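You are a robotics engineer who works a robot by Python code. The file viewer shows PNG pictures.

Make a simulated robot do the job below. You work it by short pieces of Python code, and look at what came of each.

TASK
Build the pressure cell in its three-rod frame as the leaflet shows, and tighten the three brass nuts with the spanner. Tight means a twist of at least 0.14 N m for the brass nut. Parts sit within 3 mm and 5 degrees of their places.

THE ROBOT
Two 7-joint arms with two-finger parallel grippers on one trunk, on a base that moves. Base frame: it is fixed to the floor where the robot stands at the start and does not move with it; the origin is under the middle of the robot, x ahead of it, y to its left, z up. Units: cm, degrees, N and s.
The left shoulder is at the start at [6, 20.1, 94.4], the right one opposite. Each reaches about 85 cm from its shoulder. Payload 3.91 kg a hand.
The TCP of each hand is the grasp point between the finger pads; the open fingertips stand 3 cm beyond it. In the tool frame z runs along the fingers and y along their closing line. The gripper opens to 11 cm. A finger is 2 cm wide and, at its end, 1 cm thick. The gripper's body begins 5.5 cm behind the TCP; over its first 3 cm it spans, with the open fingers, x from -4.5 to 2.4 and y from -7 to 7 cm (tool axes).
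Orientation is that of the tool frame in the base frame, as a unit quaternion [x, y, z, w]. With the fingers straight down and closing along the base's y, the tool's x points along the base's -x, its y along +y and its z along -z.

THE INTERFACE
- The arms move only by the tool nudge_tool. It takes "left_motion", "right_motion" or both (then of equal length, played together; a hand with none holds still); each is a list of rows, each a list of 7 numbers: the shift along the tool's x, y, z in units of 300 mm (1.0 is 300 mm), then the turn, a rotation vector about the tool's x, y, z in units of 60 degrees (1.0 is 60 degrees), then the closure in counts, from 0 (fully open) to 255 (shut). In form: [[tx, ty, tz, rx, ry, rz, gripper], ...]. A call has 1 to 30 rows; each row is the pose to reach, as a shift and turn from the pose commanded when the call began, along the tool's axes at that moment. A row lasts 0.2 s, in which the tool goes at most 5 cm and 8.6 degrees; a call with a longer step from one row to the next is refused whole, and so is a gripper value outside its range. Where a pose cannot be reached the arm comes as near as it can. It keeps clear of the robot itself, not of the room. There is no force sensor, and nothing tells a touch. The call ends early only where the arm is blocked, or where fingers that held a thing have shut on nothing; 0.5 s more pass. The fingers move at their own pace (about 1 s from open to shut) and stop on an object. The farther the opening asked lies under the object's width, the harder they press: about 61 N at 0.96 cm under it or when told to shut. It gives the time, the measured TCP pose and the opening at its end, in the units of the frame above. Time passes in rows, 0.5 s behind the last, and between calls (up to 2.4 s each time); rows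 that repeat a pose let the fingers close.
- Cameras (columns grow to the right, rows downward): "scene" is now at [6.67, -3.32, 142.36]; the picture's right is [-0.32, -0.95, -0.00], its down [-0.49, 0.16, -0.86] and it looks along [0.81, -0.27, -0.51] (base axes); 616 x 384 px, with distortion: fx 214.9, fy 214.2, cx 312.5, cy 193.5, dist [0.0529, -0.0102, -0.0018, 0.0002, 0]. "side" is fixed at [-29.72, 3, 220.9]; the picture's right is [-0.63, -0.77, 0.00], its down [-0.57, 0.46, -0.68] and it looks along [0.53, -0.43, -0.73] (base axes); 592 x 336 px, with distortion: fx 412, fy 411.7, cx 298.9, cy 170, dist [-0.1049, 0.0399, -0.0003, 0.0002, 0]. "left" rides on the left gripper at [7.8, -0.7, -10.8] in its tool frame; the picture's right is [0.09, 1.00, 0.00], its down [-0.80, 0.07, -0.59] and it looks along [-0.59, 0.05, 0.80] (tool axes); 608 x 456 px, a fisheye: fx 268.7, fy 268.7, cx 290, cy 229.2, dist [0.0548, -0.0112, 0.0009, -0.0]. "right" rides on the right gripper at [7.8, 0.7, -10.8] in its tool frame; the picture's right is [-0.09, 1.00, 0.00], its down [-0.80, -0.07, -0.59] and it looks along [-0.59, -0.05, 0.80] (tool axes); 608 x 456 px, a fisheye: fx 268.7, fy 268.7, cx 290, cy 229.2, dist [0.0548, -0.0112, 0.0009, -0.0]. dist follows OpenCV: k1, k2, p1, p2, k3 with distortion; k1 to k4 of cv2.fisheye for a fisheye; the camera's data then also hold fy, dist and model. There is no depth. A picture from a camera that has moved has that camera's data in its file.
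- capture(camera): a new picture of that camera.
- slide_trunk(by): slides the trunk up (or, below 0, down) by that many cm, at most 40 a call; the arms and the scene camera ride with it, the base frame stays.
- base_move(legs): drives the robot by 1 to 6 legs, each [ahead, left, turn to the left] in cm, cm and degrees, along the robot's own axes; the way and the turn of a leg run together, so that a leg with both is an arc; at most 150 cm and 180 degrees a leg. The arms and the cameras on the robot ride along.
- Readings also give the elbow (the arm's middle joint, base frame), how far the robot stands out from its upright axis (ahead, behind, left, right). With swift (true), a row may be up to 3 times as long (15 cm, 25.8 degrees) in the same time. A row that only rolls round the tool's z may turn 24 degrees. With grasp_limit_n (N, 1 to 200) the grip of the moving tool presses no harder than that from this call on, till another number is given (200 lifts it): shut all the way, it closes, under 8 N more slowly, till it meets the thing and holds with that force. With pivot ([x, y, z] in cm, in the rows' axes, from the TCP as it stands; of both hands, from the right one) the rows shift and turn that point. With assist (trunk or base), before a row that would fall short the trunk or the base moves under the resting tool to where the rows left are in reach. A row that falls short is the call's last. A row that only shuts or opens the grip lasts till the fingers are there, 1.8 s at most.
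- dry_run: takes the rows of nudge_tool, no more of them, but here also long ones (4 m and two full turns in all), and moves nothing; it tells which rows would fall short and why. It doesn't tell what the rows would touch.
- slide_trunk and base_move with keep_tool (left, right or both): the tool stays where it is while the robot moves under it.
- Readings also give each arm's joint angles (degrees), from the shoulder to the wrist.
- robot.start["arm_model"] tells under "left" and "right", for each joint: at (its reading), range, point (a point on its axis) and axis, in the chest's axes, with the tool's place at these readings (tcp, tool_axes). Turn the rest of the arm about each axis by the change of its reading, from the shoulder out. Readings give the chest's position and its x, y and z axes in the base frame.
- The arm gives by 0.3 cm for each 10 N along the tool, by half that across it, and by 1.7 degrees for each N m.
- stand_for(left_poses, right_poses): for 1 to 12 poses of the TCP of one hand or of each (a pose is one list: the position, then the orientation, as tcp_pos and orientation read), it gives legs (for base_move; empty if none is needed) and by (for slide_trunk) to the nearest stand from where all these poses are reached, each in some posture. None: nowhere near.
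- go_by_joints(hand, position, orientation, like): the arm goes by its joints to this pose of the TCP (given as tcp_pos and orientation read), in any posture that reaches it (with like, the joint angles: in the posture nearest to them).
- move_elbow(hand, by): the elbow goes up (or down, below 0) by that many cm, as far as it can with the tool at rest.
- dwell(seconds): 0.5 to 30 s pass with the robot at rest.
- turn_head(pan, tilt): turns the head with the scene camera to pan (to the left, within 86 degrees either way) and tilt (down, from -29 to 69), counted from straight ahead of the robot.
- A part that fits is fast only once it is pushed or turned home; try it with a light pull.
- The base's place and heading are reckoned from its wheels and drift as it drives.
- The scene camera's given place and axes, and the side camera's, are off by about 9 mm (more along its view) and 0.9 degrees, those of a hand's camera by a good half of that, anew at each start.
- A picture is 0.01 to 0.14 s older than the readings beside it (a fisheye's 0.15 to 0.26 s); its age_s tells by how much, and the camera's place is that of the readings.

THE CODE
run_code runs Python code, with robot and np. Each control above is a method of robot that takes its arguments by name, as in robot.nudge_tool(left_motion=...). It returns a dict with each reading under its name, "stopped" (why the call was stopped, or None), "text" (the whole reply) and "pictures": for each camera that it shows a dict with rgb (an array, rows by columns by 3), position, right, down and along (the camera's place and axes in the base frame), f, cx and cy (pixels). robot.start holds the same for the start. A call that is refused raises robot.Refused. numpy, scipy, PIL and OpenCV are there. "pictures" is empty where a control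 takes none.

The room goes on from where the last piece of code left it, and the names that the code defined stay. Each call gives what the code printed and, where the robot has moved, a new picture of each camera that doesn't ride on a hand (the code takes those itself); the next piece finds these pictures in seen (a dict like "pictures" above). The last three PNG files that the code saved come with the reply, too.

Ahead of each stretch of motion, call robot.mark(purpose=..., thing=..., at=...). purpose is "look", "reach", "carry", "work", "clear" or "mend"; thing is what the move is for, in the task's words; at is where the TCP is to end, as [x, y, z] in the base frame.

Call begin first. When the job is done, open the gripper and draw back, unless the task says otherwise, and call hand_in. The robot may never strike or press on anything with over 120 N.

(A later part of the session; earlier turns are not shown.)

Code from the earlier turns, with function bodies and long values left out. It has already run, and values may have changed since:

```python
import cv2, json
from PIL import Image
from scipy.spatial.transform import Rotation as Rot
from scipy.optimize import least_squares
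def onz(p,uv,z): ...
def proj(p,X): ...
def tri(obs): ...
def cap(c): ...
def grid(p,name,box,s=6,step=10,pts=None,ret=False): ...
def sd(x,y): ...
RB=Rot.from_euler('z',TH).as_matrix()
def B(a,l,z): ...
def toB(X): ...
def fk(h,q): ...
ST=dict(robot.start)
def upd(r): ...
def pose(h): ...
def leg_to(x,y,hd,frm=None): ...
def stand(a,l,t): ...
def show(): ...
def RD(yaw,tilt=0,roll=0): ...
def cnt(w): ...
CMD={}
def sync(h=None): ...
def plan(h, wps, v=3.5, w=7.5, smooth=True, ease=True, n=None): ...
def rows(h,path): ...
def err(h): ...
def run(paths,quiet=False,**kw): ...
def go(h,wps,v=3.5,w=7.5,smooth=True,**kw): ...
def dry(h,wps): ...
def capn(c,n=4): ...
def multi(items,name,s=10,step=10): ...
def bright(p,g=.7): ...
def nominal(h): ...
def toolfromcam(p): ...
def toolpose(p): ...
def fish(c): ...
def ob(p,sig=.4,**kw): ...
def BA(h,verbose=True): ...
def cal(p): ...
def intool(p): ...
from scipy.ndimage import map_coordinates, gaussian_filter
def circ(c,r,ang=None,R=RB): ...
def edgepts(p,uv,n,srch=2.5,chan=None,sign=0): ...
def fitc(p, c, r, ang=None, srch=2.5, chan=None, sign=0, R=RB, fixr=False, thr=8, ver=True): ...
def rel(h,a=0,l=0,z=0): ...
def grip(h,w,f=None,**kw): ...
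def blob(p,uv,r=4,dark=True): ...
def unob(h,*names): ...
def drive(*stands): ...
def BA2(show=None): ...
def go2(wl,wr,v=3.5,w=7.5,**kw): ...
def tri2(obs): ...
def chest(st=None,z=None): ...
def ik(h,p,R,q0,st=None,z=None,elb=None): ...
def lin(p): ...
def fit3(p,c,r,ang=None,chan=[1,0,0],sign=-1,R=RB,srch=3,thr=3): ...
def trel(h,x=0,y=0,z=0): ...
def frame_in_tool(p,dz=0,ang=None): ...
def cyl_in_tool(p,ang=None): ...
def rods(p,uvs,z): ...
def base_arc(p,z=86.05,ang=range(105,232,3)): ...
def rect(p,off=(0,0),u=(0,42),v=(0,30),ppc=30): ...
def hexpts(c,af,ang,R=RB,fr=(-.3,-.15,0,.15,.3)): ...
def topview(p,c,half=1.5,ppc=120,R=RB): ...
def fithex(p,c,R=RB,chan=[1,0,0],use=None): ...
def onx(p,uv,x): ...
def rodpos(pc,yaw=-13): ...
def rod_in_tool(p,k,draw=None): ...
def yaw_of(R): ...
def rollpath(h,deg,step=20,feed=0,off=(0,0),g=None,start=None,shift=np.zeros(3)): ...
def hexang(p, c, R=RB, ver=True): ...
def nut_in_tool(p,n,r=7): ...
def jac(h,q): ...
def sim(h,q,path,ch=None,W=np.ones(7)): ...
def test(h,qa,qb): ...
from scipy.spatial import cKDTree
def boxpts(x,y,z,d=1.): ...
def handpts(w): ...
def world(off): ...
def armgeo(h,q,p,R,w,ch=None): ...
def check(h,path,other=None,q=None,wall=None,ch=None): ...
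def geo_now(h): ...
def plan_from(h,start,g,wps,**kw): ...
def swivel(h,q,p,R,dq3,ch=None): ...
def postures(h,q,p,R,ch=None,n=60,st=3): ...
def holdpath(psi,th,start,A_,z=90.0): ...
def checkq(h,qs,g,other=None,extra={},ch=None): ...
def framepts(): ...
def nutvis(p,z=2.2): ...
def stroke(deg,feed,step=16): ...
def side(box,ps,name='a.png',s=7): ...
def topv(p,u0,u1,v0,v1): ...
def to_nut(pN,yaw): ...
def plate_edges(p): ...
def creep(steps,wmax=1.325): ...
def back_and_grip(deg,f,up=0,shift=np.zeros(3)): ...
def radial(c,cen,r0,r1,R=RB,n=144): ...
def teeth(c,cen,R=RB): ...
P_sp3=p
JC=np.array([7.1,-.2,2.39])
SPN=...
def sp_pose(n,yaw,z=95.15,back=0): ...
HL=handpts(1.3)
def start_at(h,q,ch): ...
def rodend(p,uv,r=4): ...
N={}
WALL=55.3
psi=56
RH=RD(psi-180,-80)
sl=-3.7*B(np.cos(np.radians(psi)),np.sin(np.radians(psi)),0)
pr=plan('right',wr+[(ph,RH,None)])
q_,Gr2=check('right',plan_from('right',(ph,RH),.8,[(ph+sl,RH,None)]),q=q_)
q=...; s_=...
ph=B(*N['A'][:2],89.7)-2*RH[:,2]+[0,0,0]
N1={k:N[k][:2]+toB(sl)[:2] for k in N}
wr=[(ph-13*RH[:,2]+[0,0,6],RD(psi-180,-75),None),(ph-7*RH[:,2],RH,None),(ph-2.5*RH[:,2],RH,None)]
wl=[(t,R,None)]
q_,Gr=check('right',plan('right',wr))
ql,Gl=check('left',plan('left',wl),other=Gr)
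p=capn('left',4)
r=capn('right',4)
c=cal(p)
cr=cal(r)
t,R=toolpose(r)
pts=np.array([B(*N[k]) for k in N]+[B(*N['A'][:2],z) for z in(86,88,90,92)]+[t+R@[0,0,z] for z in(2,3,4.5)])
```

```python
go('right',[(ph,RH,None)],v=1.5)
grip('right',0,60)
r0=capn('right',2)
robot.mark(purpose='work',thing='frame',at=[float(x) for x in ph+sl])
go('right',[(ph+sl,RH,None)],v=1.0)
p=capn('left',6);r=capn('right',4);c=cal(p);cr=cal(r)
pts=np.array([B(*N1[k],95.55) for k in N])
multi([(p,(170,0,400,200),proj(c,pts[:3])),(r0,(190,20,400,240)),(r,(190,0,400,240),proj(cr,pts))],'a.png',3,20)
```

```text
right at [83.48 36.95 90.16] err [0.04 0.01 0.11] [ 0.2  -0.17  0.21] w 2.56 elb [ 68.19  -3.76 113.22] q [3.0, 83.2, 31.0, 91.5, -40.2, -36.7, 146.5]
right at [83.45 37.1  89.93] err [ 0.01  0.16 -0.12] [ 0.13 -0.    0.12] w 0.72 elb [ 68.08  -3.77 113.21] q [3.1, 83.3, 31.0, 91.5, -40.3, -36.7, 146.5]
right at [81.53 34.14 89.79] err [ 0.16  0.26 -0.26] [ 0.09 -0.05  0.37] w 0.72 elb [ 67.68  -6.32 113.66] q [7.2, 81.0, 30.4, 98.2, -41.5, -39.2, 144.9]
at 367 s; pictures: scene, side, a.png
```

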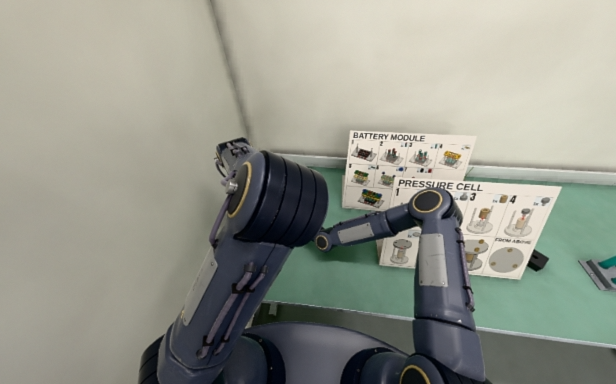

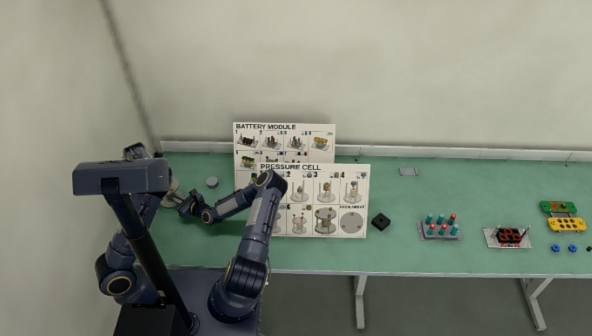

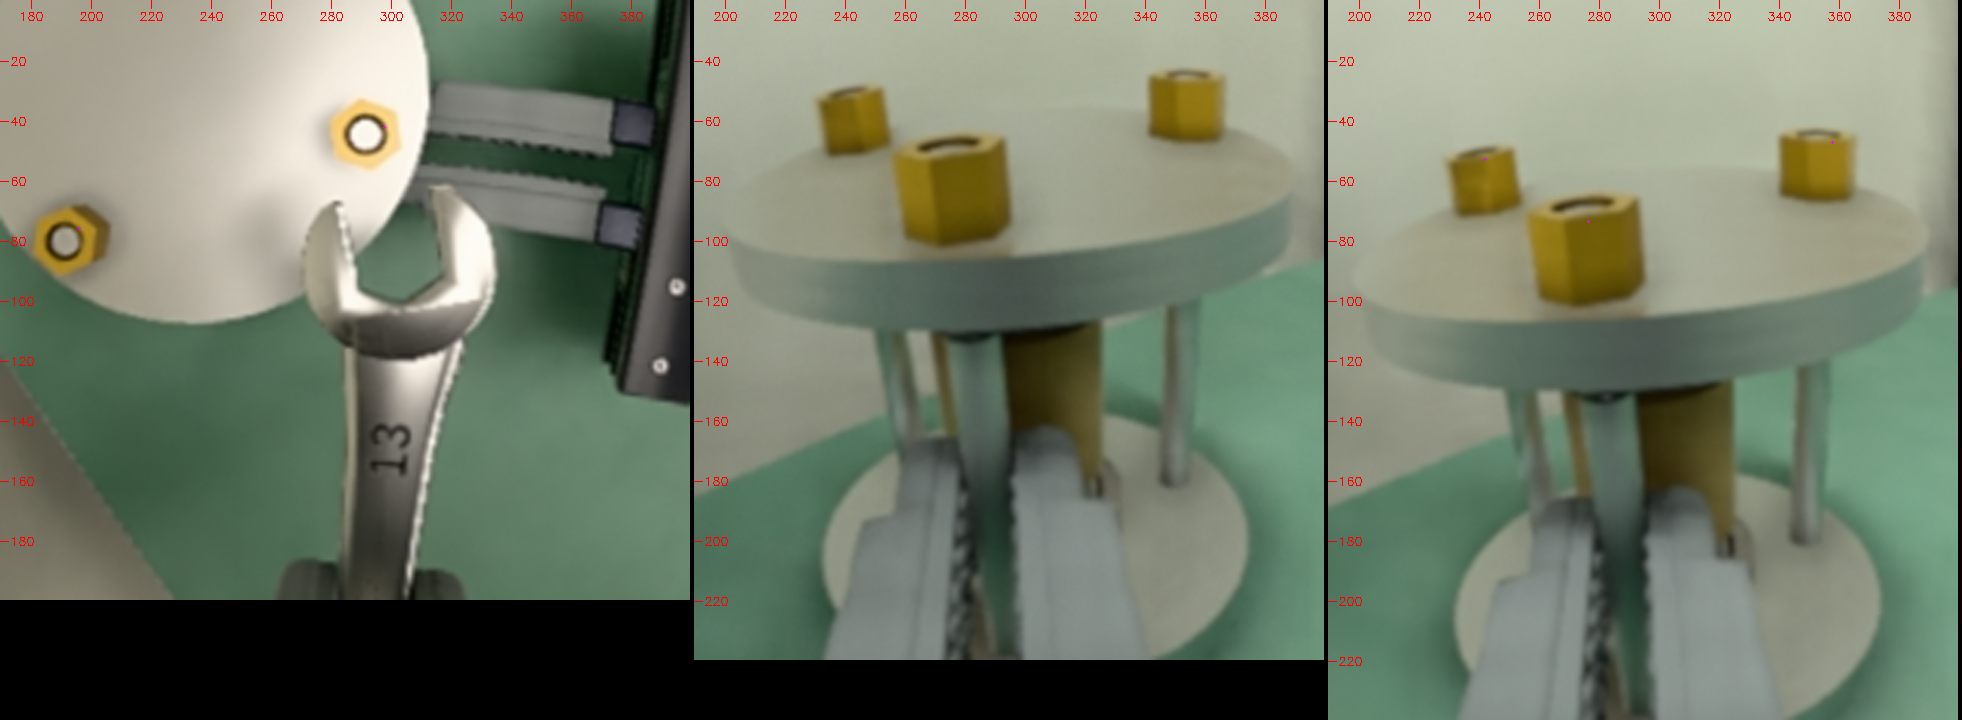

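```python
E1=np.array([np.cos(np.radians(15)),-np.sin(np.radians(15)),0]);E2=np.array([np.sin(np.radians(15)),np.cos(np.radians(15)),0])
def jawedges(pic,zs=(2.39,2.6)):
    it=intool(pic);im=lin(it)['rgb'].astype(float);out=[]
    for sg,z in zip((-1,1),zs):
        e=[];ds=np.arange(-.2,.75,.05)
        for d in ds:
            t=np.arange(.4,1.0,.01);uv=proj(it,np.r_[JC[:2],z]+d*E1+sg*t[:,None]*E2);f=map_coordinates(im[...,0],[uv[:,1],uv[:,0]],order=3);g_=np.gradient(f)[:42];i=np.argmax(g_);e.append(sg*t[i])
        k=np.polyfit(ds,e,1);out.append((np.degrees(k[0]).round(1),np.mean(e).round(3)))
    t=np.arange(-1.2,-.3,.01);uv=proj(it,JC+t[:,None]*E1);f=map_coordinates(im[...,0],[uv[:,1],uv[:,0]],order=3)
    print(out,'apex',t[np.argmin(np.gradient(f))].round(2))
jawedges(P_sp3)
def nutmeas(p,n,ver=True):
    c=cal(p);u=rodend(p,proj(c,B(n[0],n[1],95.55)),5);x=onz(c,u,95.6);x,ang=hexang(c,x,ver=False);t,R=toolpose(p);v=(x-t)@R-JC
    da=(ang+15-yaw_of(R)+30)%60-30
    if ver: print('nut',toB(x),'normal',round(ang,1),'| along',round(v@E1,3),'across',round(v@E2,3),'dz',round(v[2],2),'dyaw',round(da,1),'yaw',round(yaw_of(R),1))
    return toB(x),ang,np.array([v@E1,v@E2,v[2]]),da
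N1={k:N1[k]+[.2,.33] for k in N1}
mA=nutmeas(p,N1['A']);mB=nutmeas(p,N1['B'])
Image.fromarray(np.hstack([topview(c,B(*m[0]),1.2,200) for m in(mA,mB)])).save('a.png')
```

```text
[(np.float64(1.1), np.float64(-0.807)), (np.float64(7.6), np.float64(0.666))] apex -1.06
nut [82.52 35.9  95.6 ] normal 9.1 | along 1.788 across -0.212 dz 4.33 dyaw -0.8 yaw 144.9
nut [84.04 42.29 95.6 ] normal 46.4 | along 1.019 across -6.732 dz 4.28 dyaw -23.5 yaw 144.9
at 367 s; pictures: a.png
```

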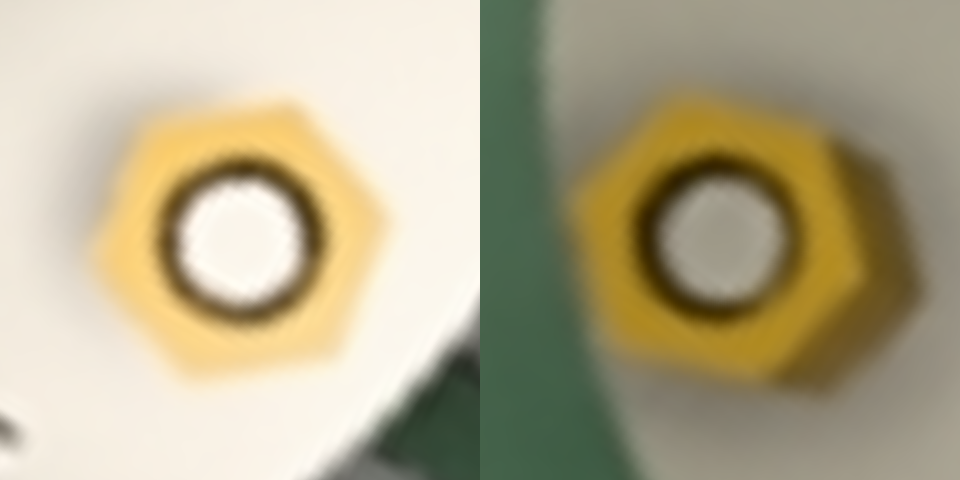

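```python
RJ=np.c_[E1,E2,[0,0,1]]
def jawview(pic,z=2.39,half=1.8,off=.4,ppc=150,hexa=None):
    im=topview(intool(pic),np.r_[JC[:2],z]+off*E1,half,ppc,RJ).copy();f=lambda d,t:(int((half-t)*ppc),int((half+off-d)*ppc))
    for t in(-.7,0,.7): 
        for d in np.arange(-1,2.1,.2): cv2.circle(im,f(d,t),1,(255,0,255),-1)
    cv2.circle(im,f(0,0),4,(255,0,0),1);return im[:,::-1]
it=intool(P_sp3);im=lin(it)['rgb'].astype(float)
for sg in(-1,1):
  for d0 in(-.35,0,.35):
    t=np.arange(.4,1.0,.04);F=np.zeros((len(t),3))
    for d in np.arange(d0-.15,d0+.15,.03):
        uv=proj(it,JC+d*E1+sg*t[:,None]*E2);F+=np.array([map_coordinates(im[...,k],[uv[:,1],uv[:,0]],order=3) for k in range(3)]).T/10
    print(sg,d0,F[:,0].round())
print(t)
Image.fromarray(np.hstack([jawview(P_sp3),jawview(p)])).save('a.png')
```

```text
-1 -0.35 [ 17.  17.  17.  17.  17.  17.  17.  17.  17.  24.  76. 173. 230. 200. 144.]
-1 0 [ 18.  18.  18.  18.  17.  17.  17.  17.  15.  25.  80. 171. 205. 159. 117.]
-1 0.35 [ 25.  26.  25.  24.  24.  23.  23.  23.  22.  27.  71. 176. 235. 184. 129.]
1 -0.35 [  3.   3.   5.  18.  50.  73.  78.  78.  80.  91. 118. 174. 241. 270. 271.]
1 0 [  6.   6.   8.  20.  51.  75.  71.  71.  77.  89. 120. 171. 221. 243. 246.]
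1 0.35 [ 13.  13.  15.  31.  65.  86.  80.  77.  84. 100. 132. 188. 245. 262. 245.]
[0.4  0.44 0.48 0.52 0.56 0.6  0.64 0.68 0.72 0.76 0.8  0.84 0.88 0.92 0.96]
at 367 s; pictures: a.png
```

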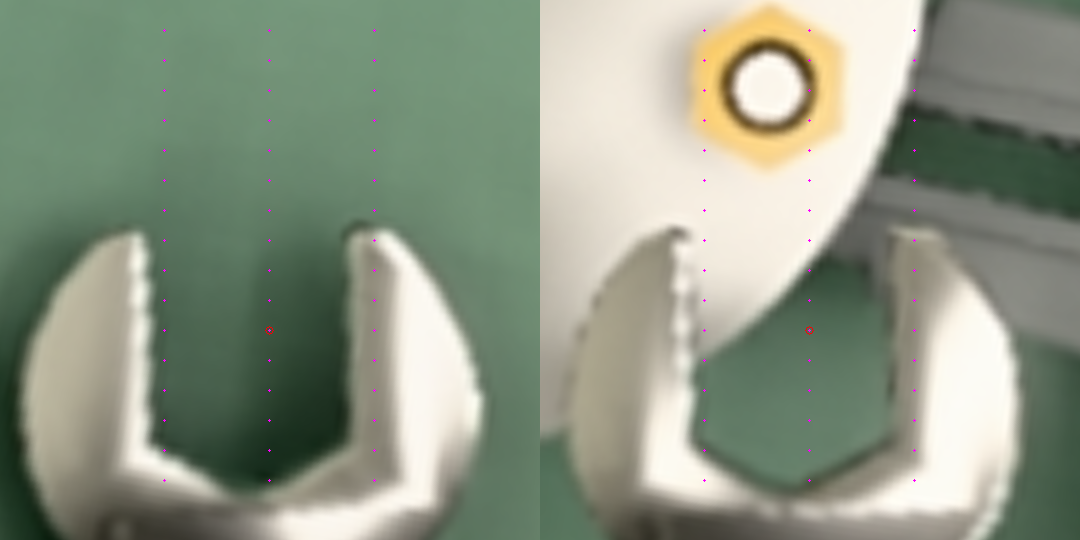

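```python
JC=JC-.12*E2-.30*E1;print(JC)
ZJ=95.2
t,R=sp_pose(mA[0],144.1,ZJ+.08,1.7)
robot.mark(purpose='reach',thing='second brass nut',at=[float(x) for x in sp_pose(mA[0],144.1,ZJ)[0]])
go2([(t-RB@[0,.1,0],R,None)],[(CMD['right'][0]+RB@np.array([.14,.2,-.15]),None,None)],v=1.6)
def look(k,n=None,name='a.png'):
    global p,r
    p=capn('left',4);r=capn('right',4);m=nutmeas(p,N1[k] if n is None else n)
    a=jawview(p,2.05,ppc=165);b=grid(r,None,(170,20,420,140),5,20,None,True);Image.fromarray(np.hstack([np.pad(a,((0,b.shape[0]-a.shape[0]),(0,4),(0,0))),b])).save(name);return m
N1['A']=mA[0][:2];N1['B']=mB[0][:2]
m=look('A')
```

```text
[ 6.78 -0.24  2.39]
left at [75.39 40.24 97.47] err [ 0.09  0.05 -0.2 ] [-0.21 -0.47  0.42] w 1.29 elb [ 53.29  25.04 134.38] q [-51.4, 58.1, -76.8, 104.2, 44.4, 58.1, 108.7]
right at [81.51 34.12 89.79] err [ 0.    0.04 -0.11] [ 0.25 -0.11  0.12] w 0.72 elb [ 67.59  -6.4  113.7 ] q [7.1, 81.0, 30.4, 98.2, -41.2, -39.3, 144.8]
nut [82.5  35.83 95.6 ] normal 9.6 | along 1.712 across 0.15 dz -0.41 dyaw 0.0 yaw 144.5
at 369 s; pictures: scene, side, a.png
```

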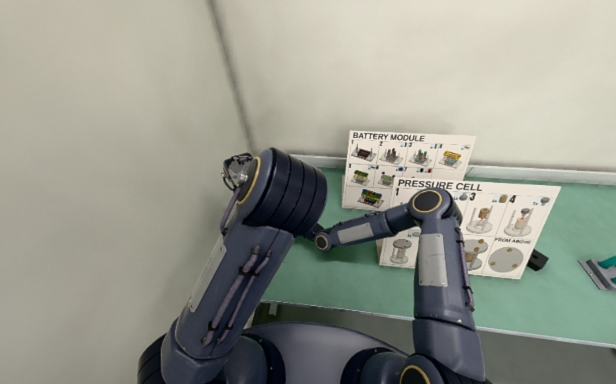

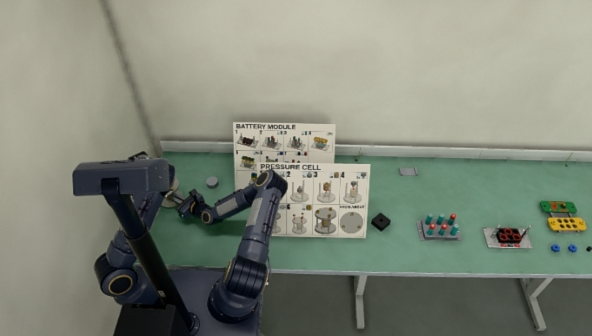

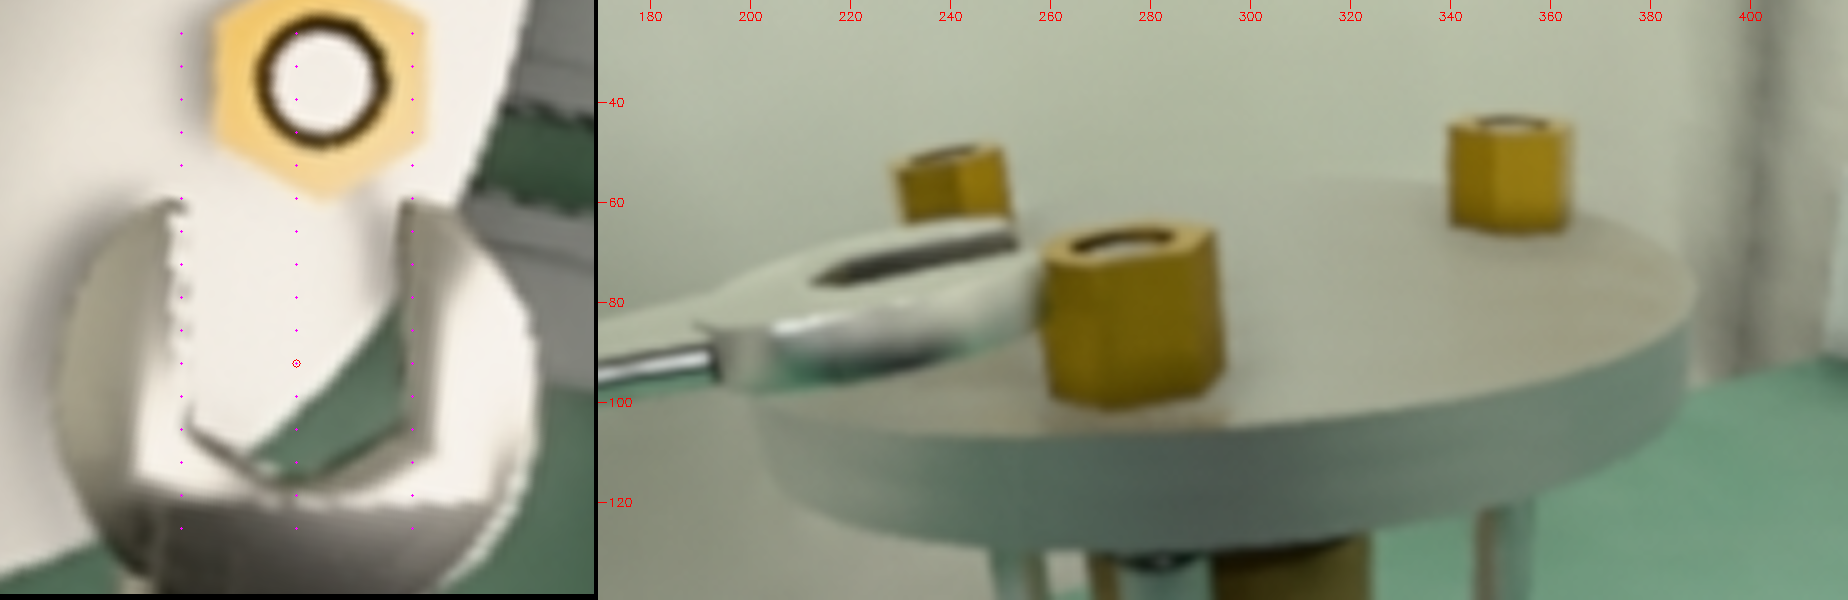

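```python
def jmove(along=0,across=0,down=0,cw=0,start=None):
    p0,R0=start or CMD['left'];R=R0@Rot.from_euler('z',cw,degrees=True).as_matrix()
    return (p0+R0@(JC+along*E1+across*E2+[0,0,down])-R@JC,R,None)
go('left',[jmove(.25,.15,.03)],v=.6)
m=look('A')
```

```text
left at [75.59 40.   97.7 ] err [0.1  0.04 0.06] [-0.21 -0.35  0.26] w 1.29 elb [ 53.66  24.82 134.64] q [-51.3, 58.4, -76.5, 103.7, 44.5, 58.2, 109.0]
nut [82.5  35.72 95.6 ] normal 8.1 | along 1.447 across 0.04 dz -0.33 dyaw -1.3 yaw 144.4
at 369 s; pictures: scene, side, a.png
```

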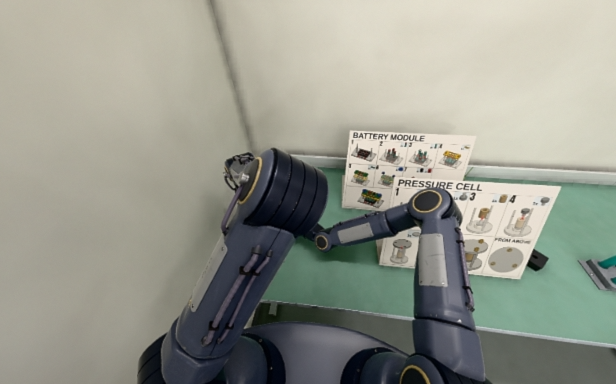

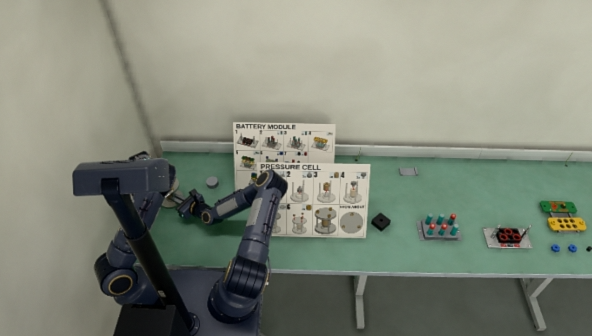

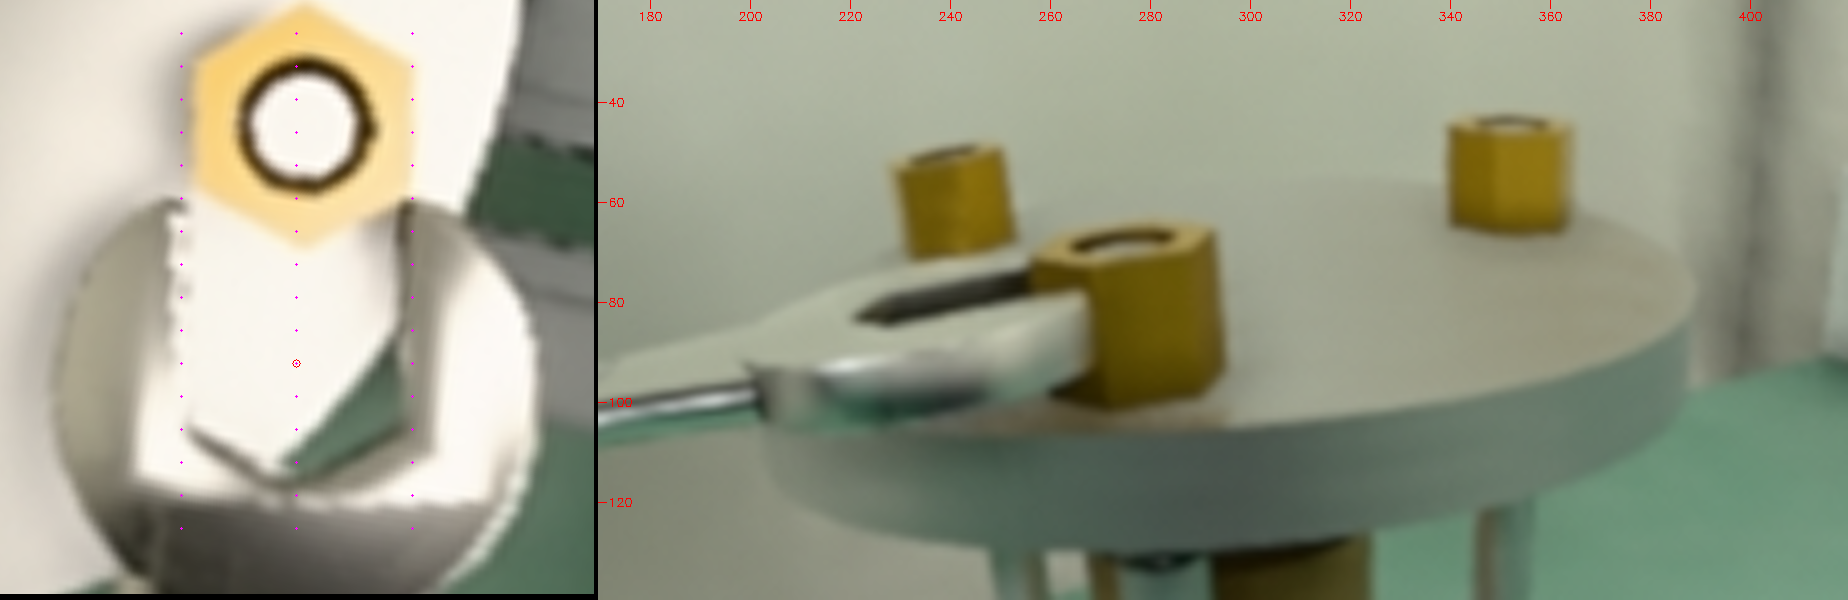

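```python
w1=jmove(0.03,.07,-.03);w2=jmove(.5,.07,-.05)
run({'left':[(w1[0],w1[1],0),((w1[0]+w2[0])/2,w2[1],0),(w2[0],w2[1],0)]})
m=look('A')
```

```text
left at [75.96 39.88 97.5 ] err [ 0.03  0.16 -0.19] [-0.22 -0.24  0.34] w 1.29 elb [ 53.75  25.02 134.22] q [-51.1, 58.7, -76.3, 102.9, 44.5, 58.6, 109.6]
nut [82.63 35.76 95.6 ] normal 10.3 | along 1.129 across -0.015 dz -0.4 dyaw 0.9 yaw 144.4
at 370 s; pictures: scene, side, a.png
```

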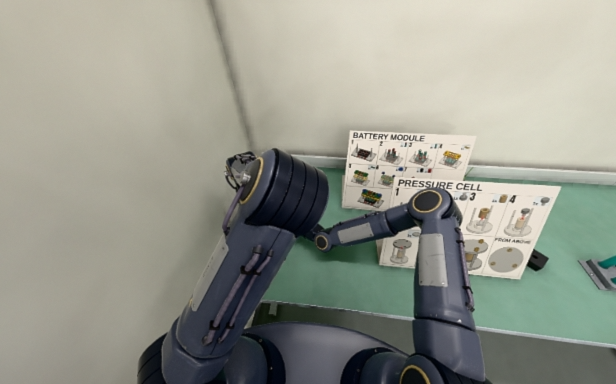

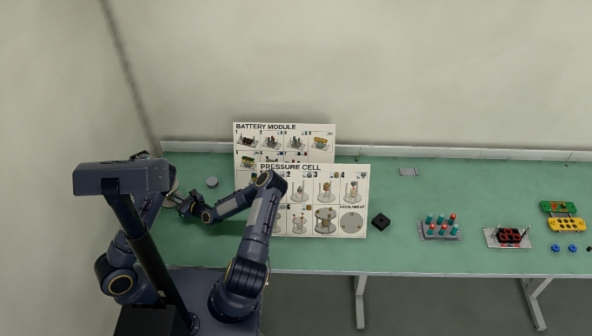

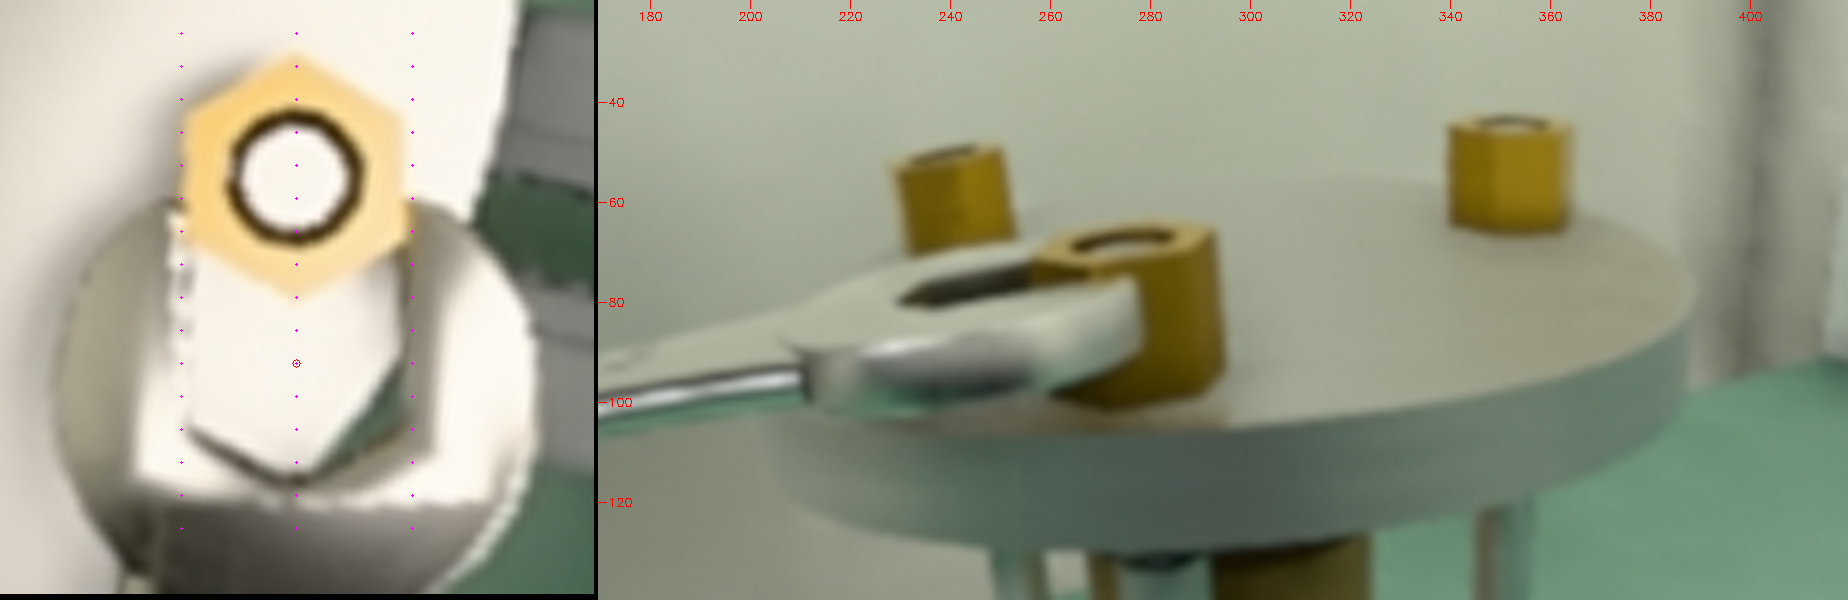

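```python
go('left',[jmove(.9,0,0)],v=.5)
m=look('A');rA0=r
```

```text
left at [76.81 39.49 97.65] err [ 0.05  0.1  -0.04] [-0.09 -0.46  0.34] w 1.29 elb [ 54.34  24.74 133.77] q [-50.5, 59.6, -75.8, 100.9, 44.5, 59.4, 110.7]
nut [82.78 35.7  95.6 ] normal 9.0 | along 0.396 across 0.007 dz -0.37 dyaw -0.4 yaw 144.4
at 371 s; pictures: scene, side, a.png
```

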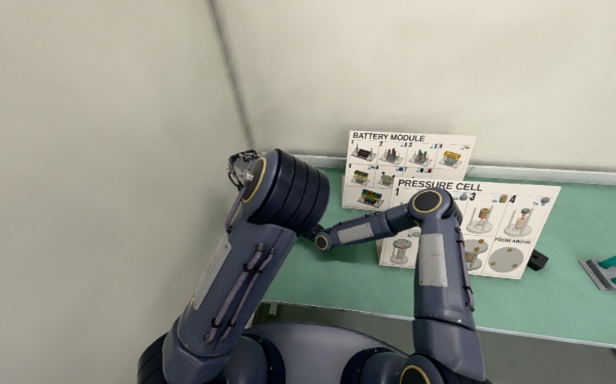

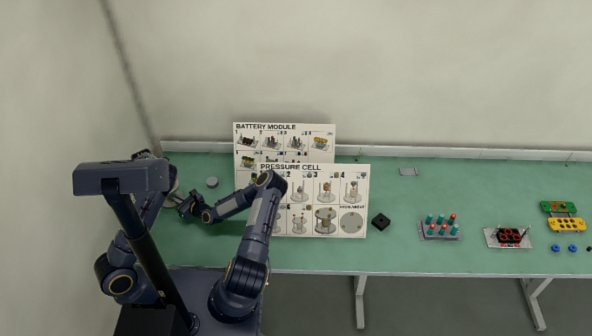

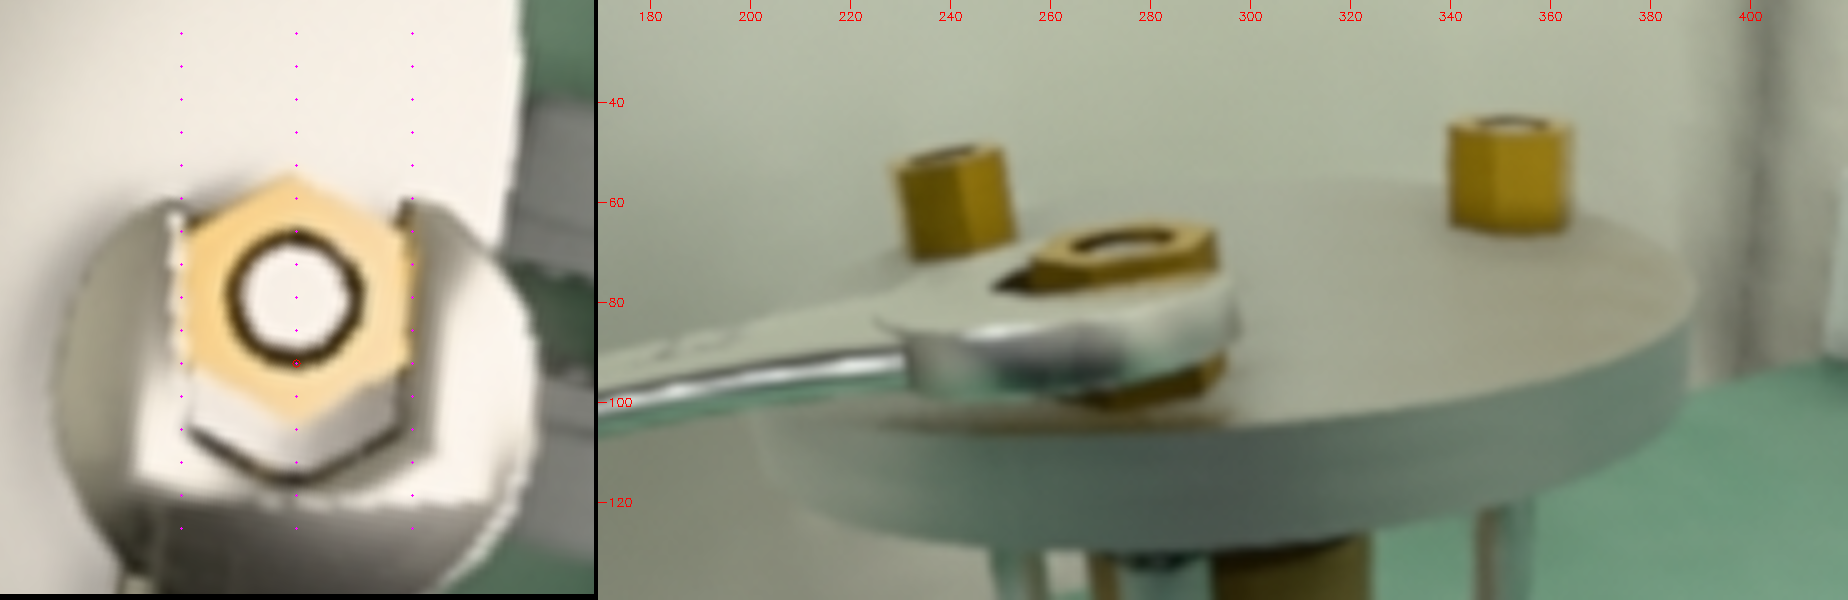

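```python
def swing(cw,piv=.15,step=4.5,down=0,along=0,quiet=False):
    p0,R0=CMD['left'];o=JC+piv*E1;n=int(np.ceil(abs(cw)/step));pa=[]
    if along: p0=p0+R0@E1*along;pa.append((p0,R0,0))
    for i in range(1,n+1):
        R=R0@Rot.from_euler('z',cw*i/n,degrees=True).as_matrix();pa.append((p0+R0@o-R@o+R0[:,2]*down*i/n,R,0))
    run({'left':pa},quiet=quiet)
def track(a,b,box,chan=None):
    f=(lambda im:im.astype(float).mean(2)) if chan is None else (lambda im:im.astype(float)@np.array(chan));A=f(a['rgb']);Bm=f(b['rgb']);yy,xx=np.mgrid[box[1]:box[3],box[0]:box[2]];t=A[yy,xx].ravel()
    def res(d):
        v=map_coordinates(Bm,[yy.ravel()+d[1],xx.ravel()+d[0]],order=3);M=np.c_[v,np.ones(v.size)];return M@np.linalg.lstsq(M,t,rcond=None)[0]-t
    return min([least_squares(res,[d,0.01],diff_step=None,max_nfev=15) for d in(-3,0.01,3)],key=lambda o:o.cost).x.round(2)
def gauge(p0,r0):
    print('  spanner in hand',track(p0,p,(291,139,307,160)),'| right cam: B',track(r0,r,(222,44,258,62),[1,0,-1]),'C',track(r0,r,(334,38,370,70),[1,0,-1]),'rodC',track(r0,r,(340,130,364,178)),'room',track(r0,r,(380,20,520,110)),'| right err',*err('right'))
pA0=p
robot.mark(purpose='work',thing='second brass nut',at=[float(x) for x in sp_pose(mA[0],108,ZJ)[0]])
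swing(18,along=.22)
m=look('A');gauge(pA0,rA0)
```

```text
left at [78.3  41.06 97.54] err [-0.14  0.15 -0.15] [0.01 0.11 0.32] w 1.29 elb [ 55.03  27.31 134.41] q [-45.5, 56.9, -71.6, 97.2, 39.6, 58.6, 95.1]
nut [82.53 35.79 95.6 ] normal 53.4 | along 0.036 across 0.015 dz -0.49 dyaw 2.0 yaw 126.4
  spanner in hand [0.06 0.03] | right cam: B [-0.33  0.13] C [ 0.01 -0.02] rodC [-0.21 -0.04] room [-0.16 -0.01] | right err [ 0.01  0.03 -0.11] [ 0.25 -0.11  0.12]
at 372 s; pictures: scene, side, a.png
```

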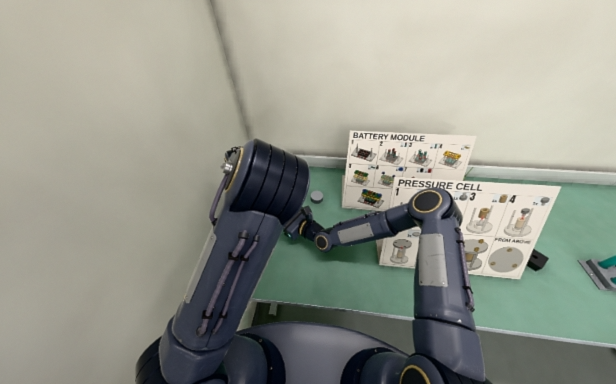

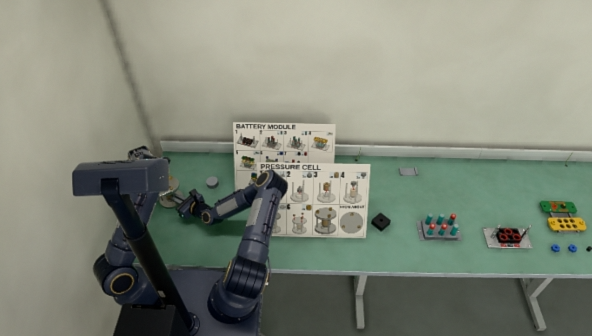

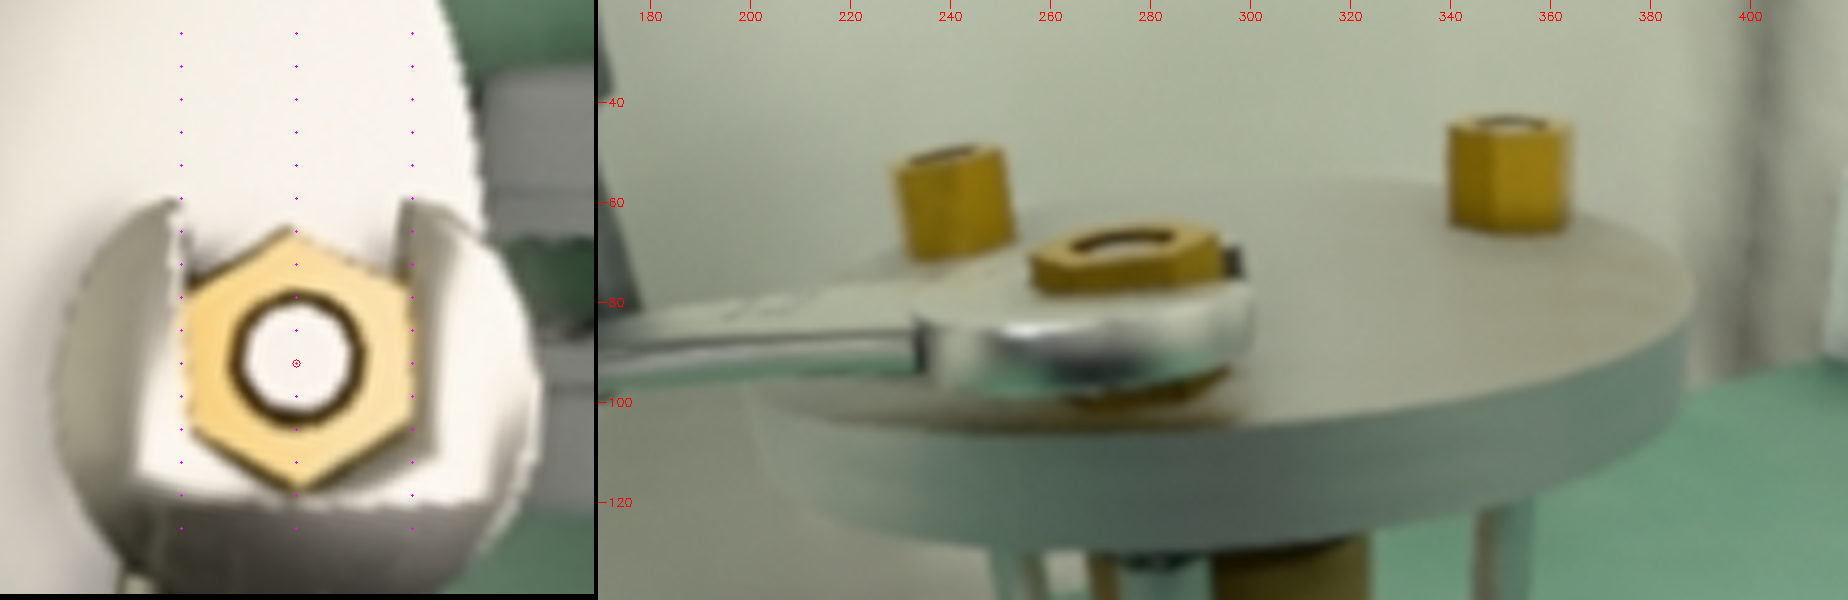

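```python
swing(18,piv=.05)
m=look('A');gauge(pA0,rA0)
```

```text
left at [80.18 42.25 97.55] err [-0.13  0.3  -0.14] [-0.33  0.09 -0.16] w 1.29 elb [ 56.8   29.41 134.28] q [-40.7, 55.7, -67.7, 92.5, 36.2, 58.8, 78.7]
nut [82.52 35.87 95.6 ] normal 35.3 | along 0.064 across -0.013 dz -0.41 dyaw 2.4 yaw 107.9
  spanner in hand [-0.11 -0.11] | right cam: B [-0.28  0.06] C [0.18 0.07] rodC [ 0.02 -0.27] room [-0.34  0.02] | right err [ 0.01  0.03 -0.11] [ 0.14 -0.13  0.04]
at 373 s; pictures: scene, side, a.png
```

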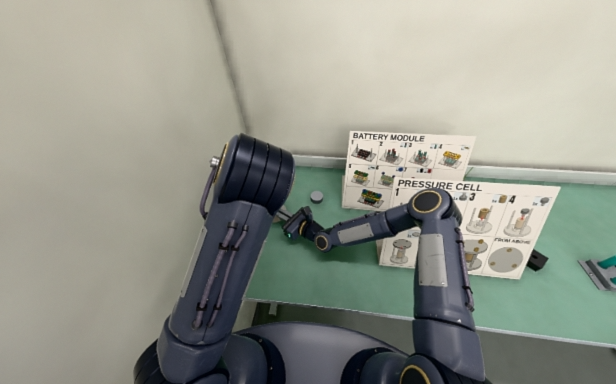

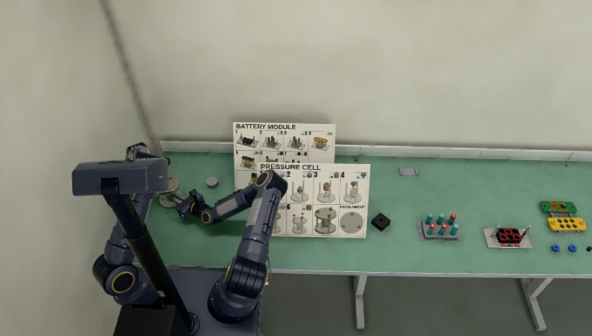

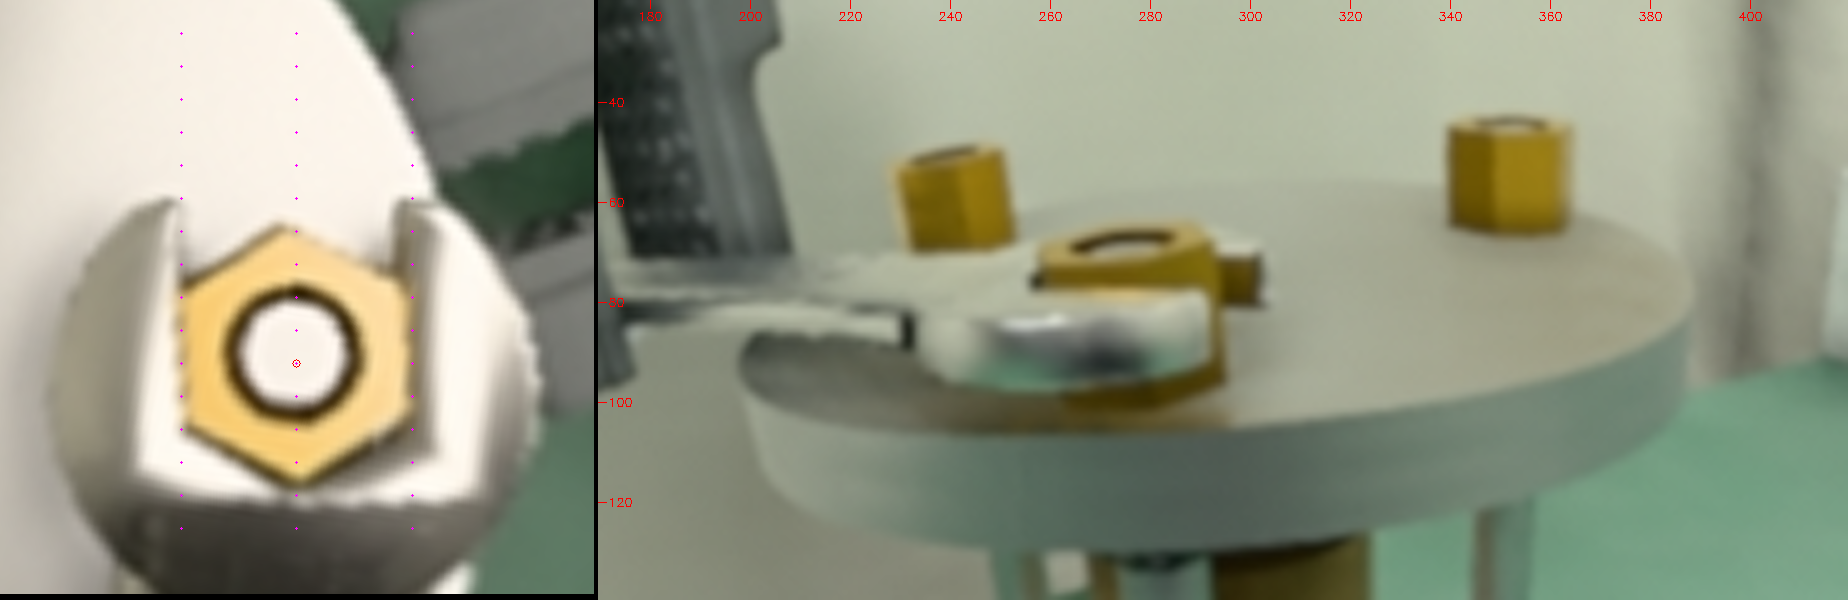

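```python
def spcheck(pa,skip=None):
    T=cKDTree(np.vstack([v[0] for k,v in geo_now('right').items() if k in('fing','body','cam')]));b=[9,9,9]
    for t,R,g in pa:
        v=toB(t+np.vstack([SPN]+list(HL.values()))@R.T);low=v[v[:,2]<95.9]
        dn=min([np.linalg.norm(low[:,:2]-N1[j],axis=1).min()-.75 for j in N1 if j!=skip]) if len(low) else 9
        b=np.minimum(b,[WALL-v[:,1].max(),T.query(v)[0].min(),dn])
    print('clear: wall, right hand, nuts',b.round(1));return b
def reset_path(unload,ccw,cur=.05,out=2.2,end=1.55,down=0):
    p0,R0=CMD['left'];nut=p0+R0@(JC+cur*E1)
    def at(a,d,z=0):
        R=R0@Rot.from_euler('z',-a,degrees=True).as_matrix();return (nut-R@(JC+d*E1)+R0[:,2]*z,R,0)
    pa=[at(unload,cur),at(unload,.6),at(unload,1.4),at(unload+1,2.0)];n=int(np.ceil((ccw-unload-1)/8.3))
    for i in range(1,n+1): pa.append(at(unload+1+(ccw-unload-1)*i/n,out,down*i/n))
    return pa+[at(ccw,(out+end)/2,down),at(ccw,end,down)]
pa=reset_path(3.5,63.3);b=spcheck(pa,'A');check('left',pa)
if b.min()>.8:
    run({'left':pa});m=look('A');gauge(pA0,rA0)
```

```text
clear: wall, right hand, nuts [3.5 1.7 1.6]
{'wall': (5.7, 'body', 3)}
  q end [-58.27  65.75 -81.   104.85  51.52  63.22 136.88] min [-59.  55. -81.  93.  37.  58.  81.] max [-42.  66. -69. 106.  52.  63. 137.] elbow [ 51.44  20.36 132.24]
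left at [74.4  36.31 97.63] err [ 0.02  0.16 -0.06] [-0.06  0.22  0.26] w 1.29 elb [ 51.85  20.31 132.66] q [-58.0, 65.0, -80.8, 105.4, 51.1, 62.7, 136.5]
nut [82.52 35.77 95.6 ] normal 37.5 | along 1.432 across -0.061 dz -0.35 dyaw 0.9 yaw 171.6
  spanner in hand [-0.04  0.03] | right cam: B [ 0.19 -0.02] C [-0.16  0.1 ] rodC [-0.18  0.08] room [-0.22  0.25] | right err [ 0.01  0.02 -0.11] [ 0.2  -0.17  0.21]
at 376 s; pictures: scene, side, a.png
```

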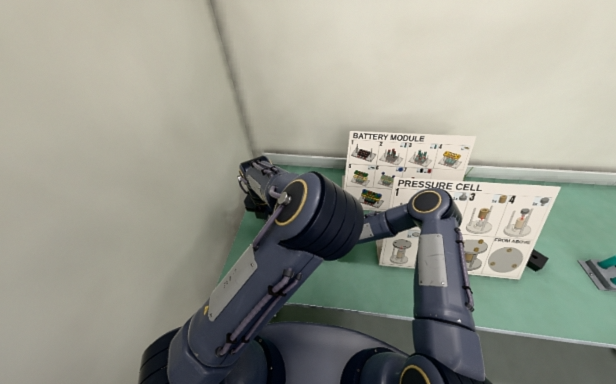

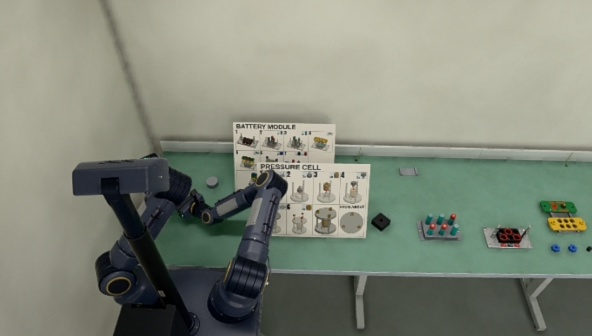

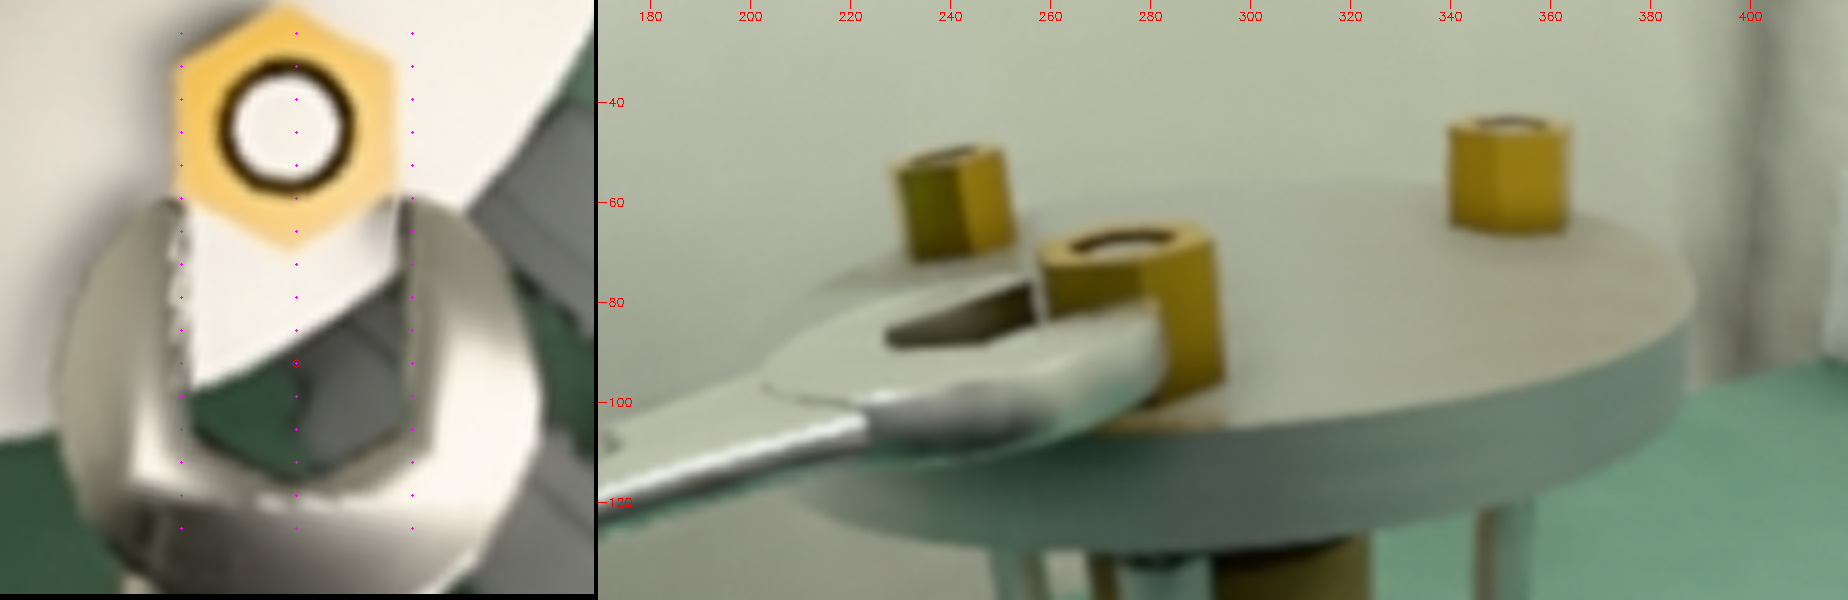

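```python
def engage(k,m,down=0):
    al,ac,_=m[2];cw=-np.clip(m[3],-4,4)*.7
    p0,R0=CMD['left'];R=R0@Rot.from_euler('z',cw,degrees=True).as_matrix();nut=p0+R0@(JC+al*E1+ac*E2+[0,0,down])
    run({'left':[(nut-R@(JC+d*E1),R,0) for d in(min(al,1.45),1.2,.9)]},quiet=True)
    m=look(k)
    if m[2][0]>1.22: print('NOT IN');return m,False
    go('left',[jmove(m[2][0]-.05,0,0)],v=.6,quiet=True);m=look(k);return m,m[2][0]<.4
m,ok=engage('A',m,-.03);print(ok);gauge(pA0,rA0)
```

```text
nut [82.41 35.75 95.6 ] normal 36.5 | along 0.83 across 0.007 dz -0.33 dyaw -0.5 yaw 172.0
nut [82.54 35.79 95.6 ] normal 36.8 | along 0.109 across -0.005 dz -0.42 dyaw -0.3 yaw 172.1
True
  spanner in hand [-0.03  0.04] | right cam: B [ 0.18 -0.04] C [-0.19  0.1 ] rodC [-0.16  0.17] room [-0.27  0.29] | right err [ 0.01  0.02 -0.11] [ 0.2  -0.17  0.21]
at 378 s; pictures: scene, side, a.png
```

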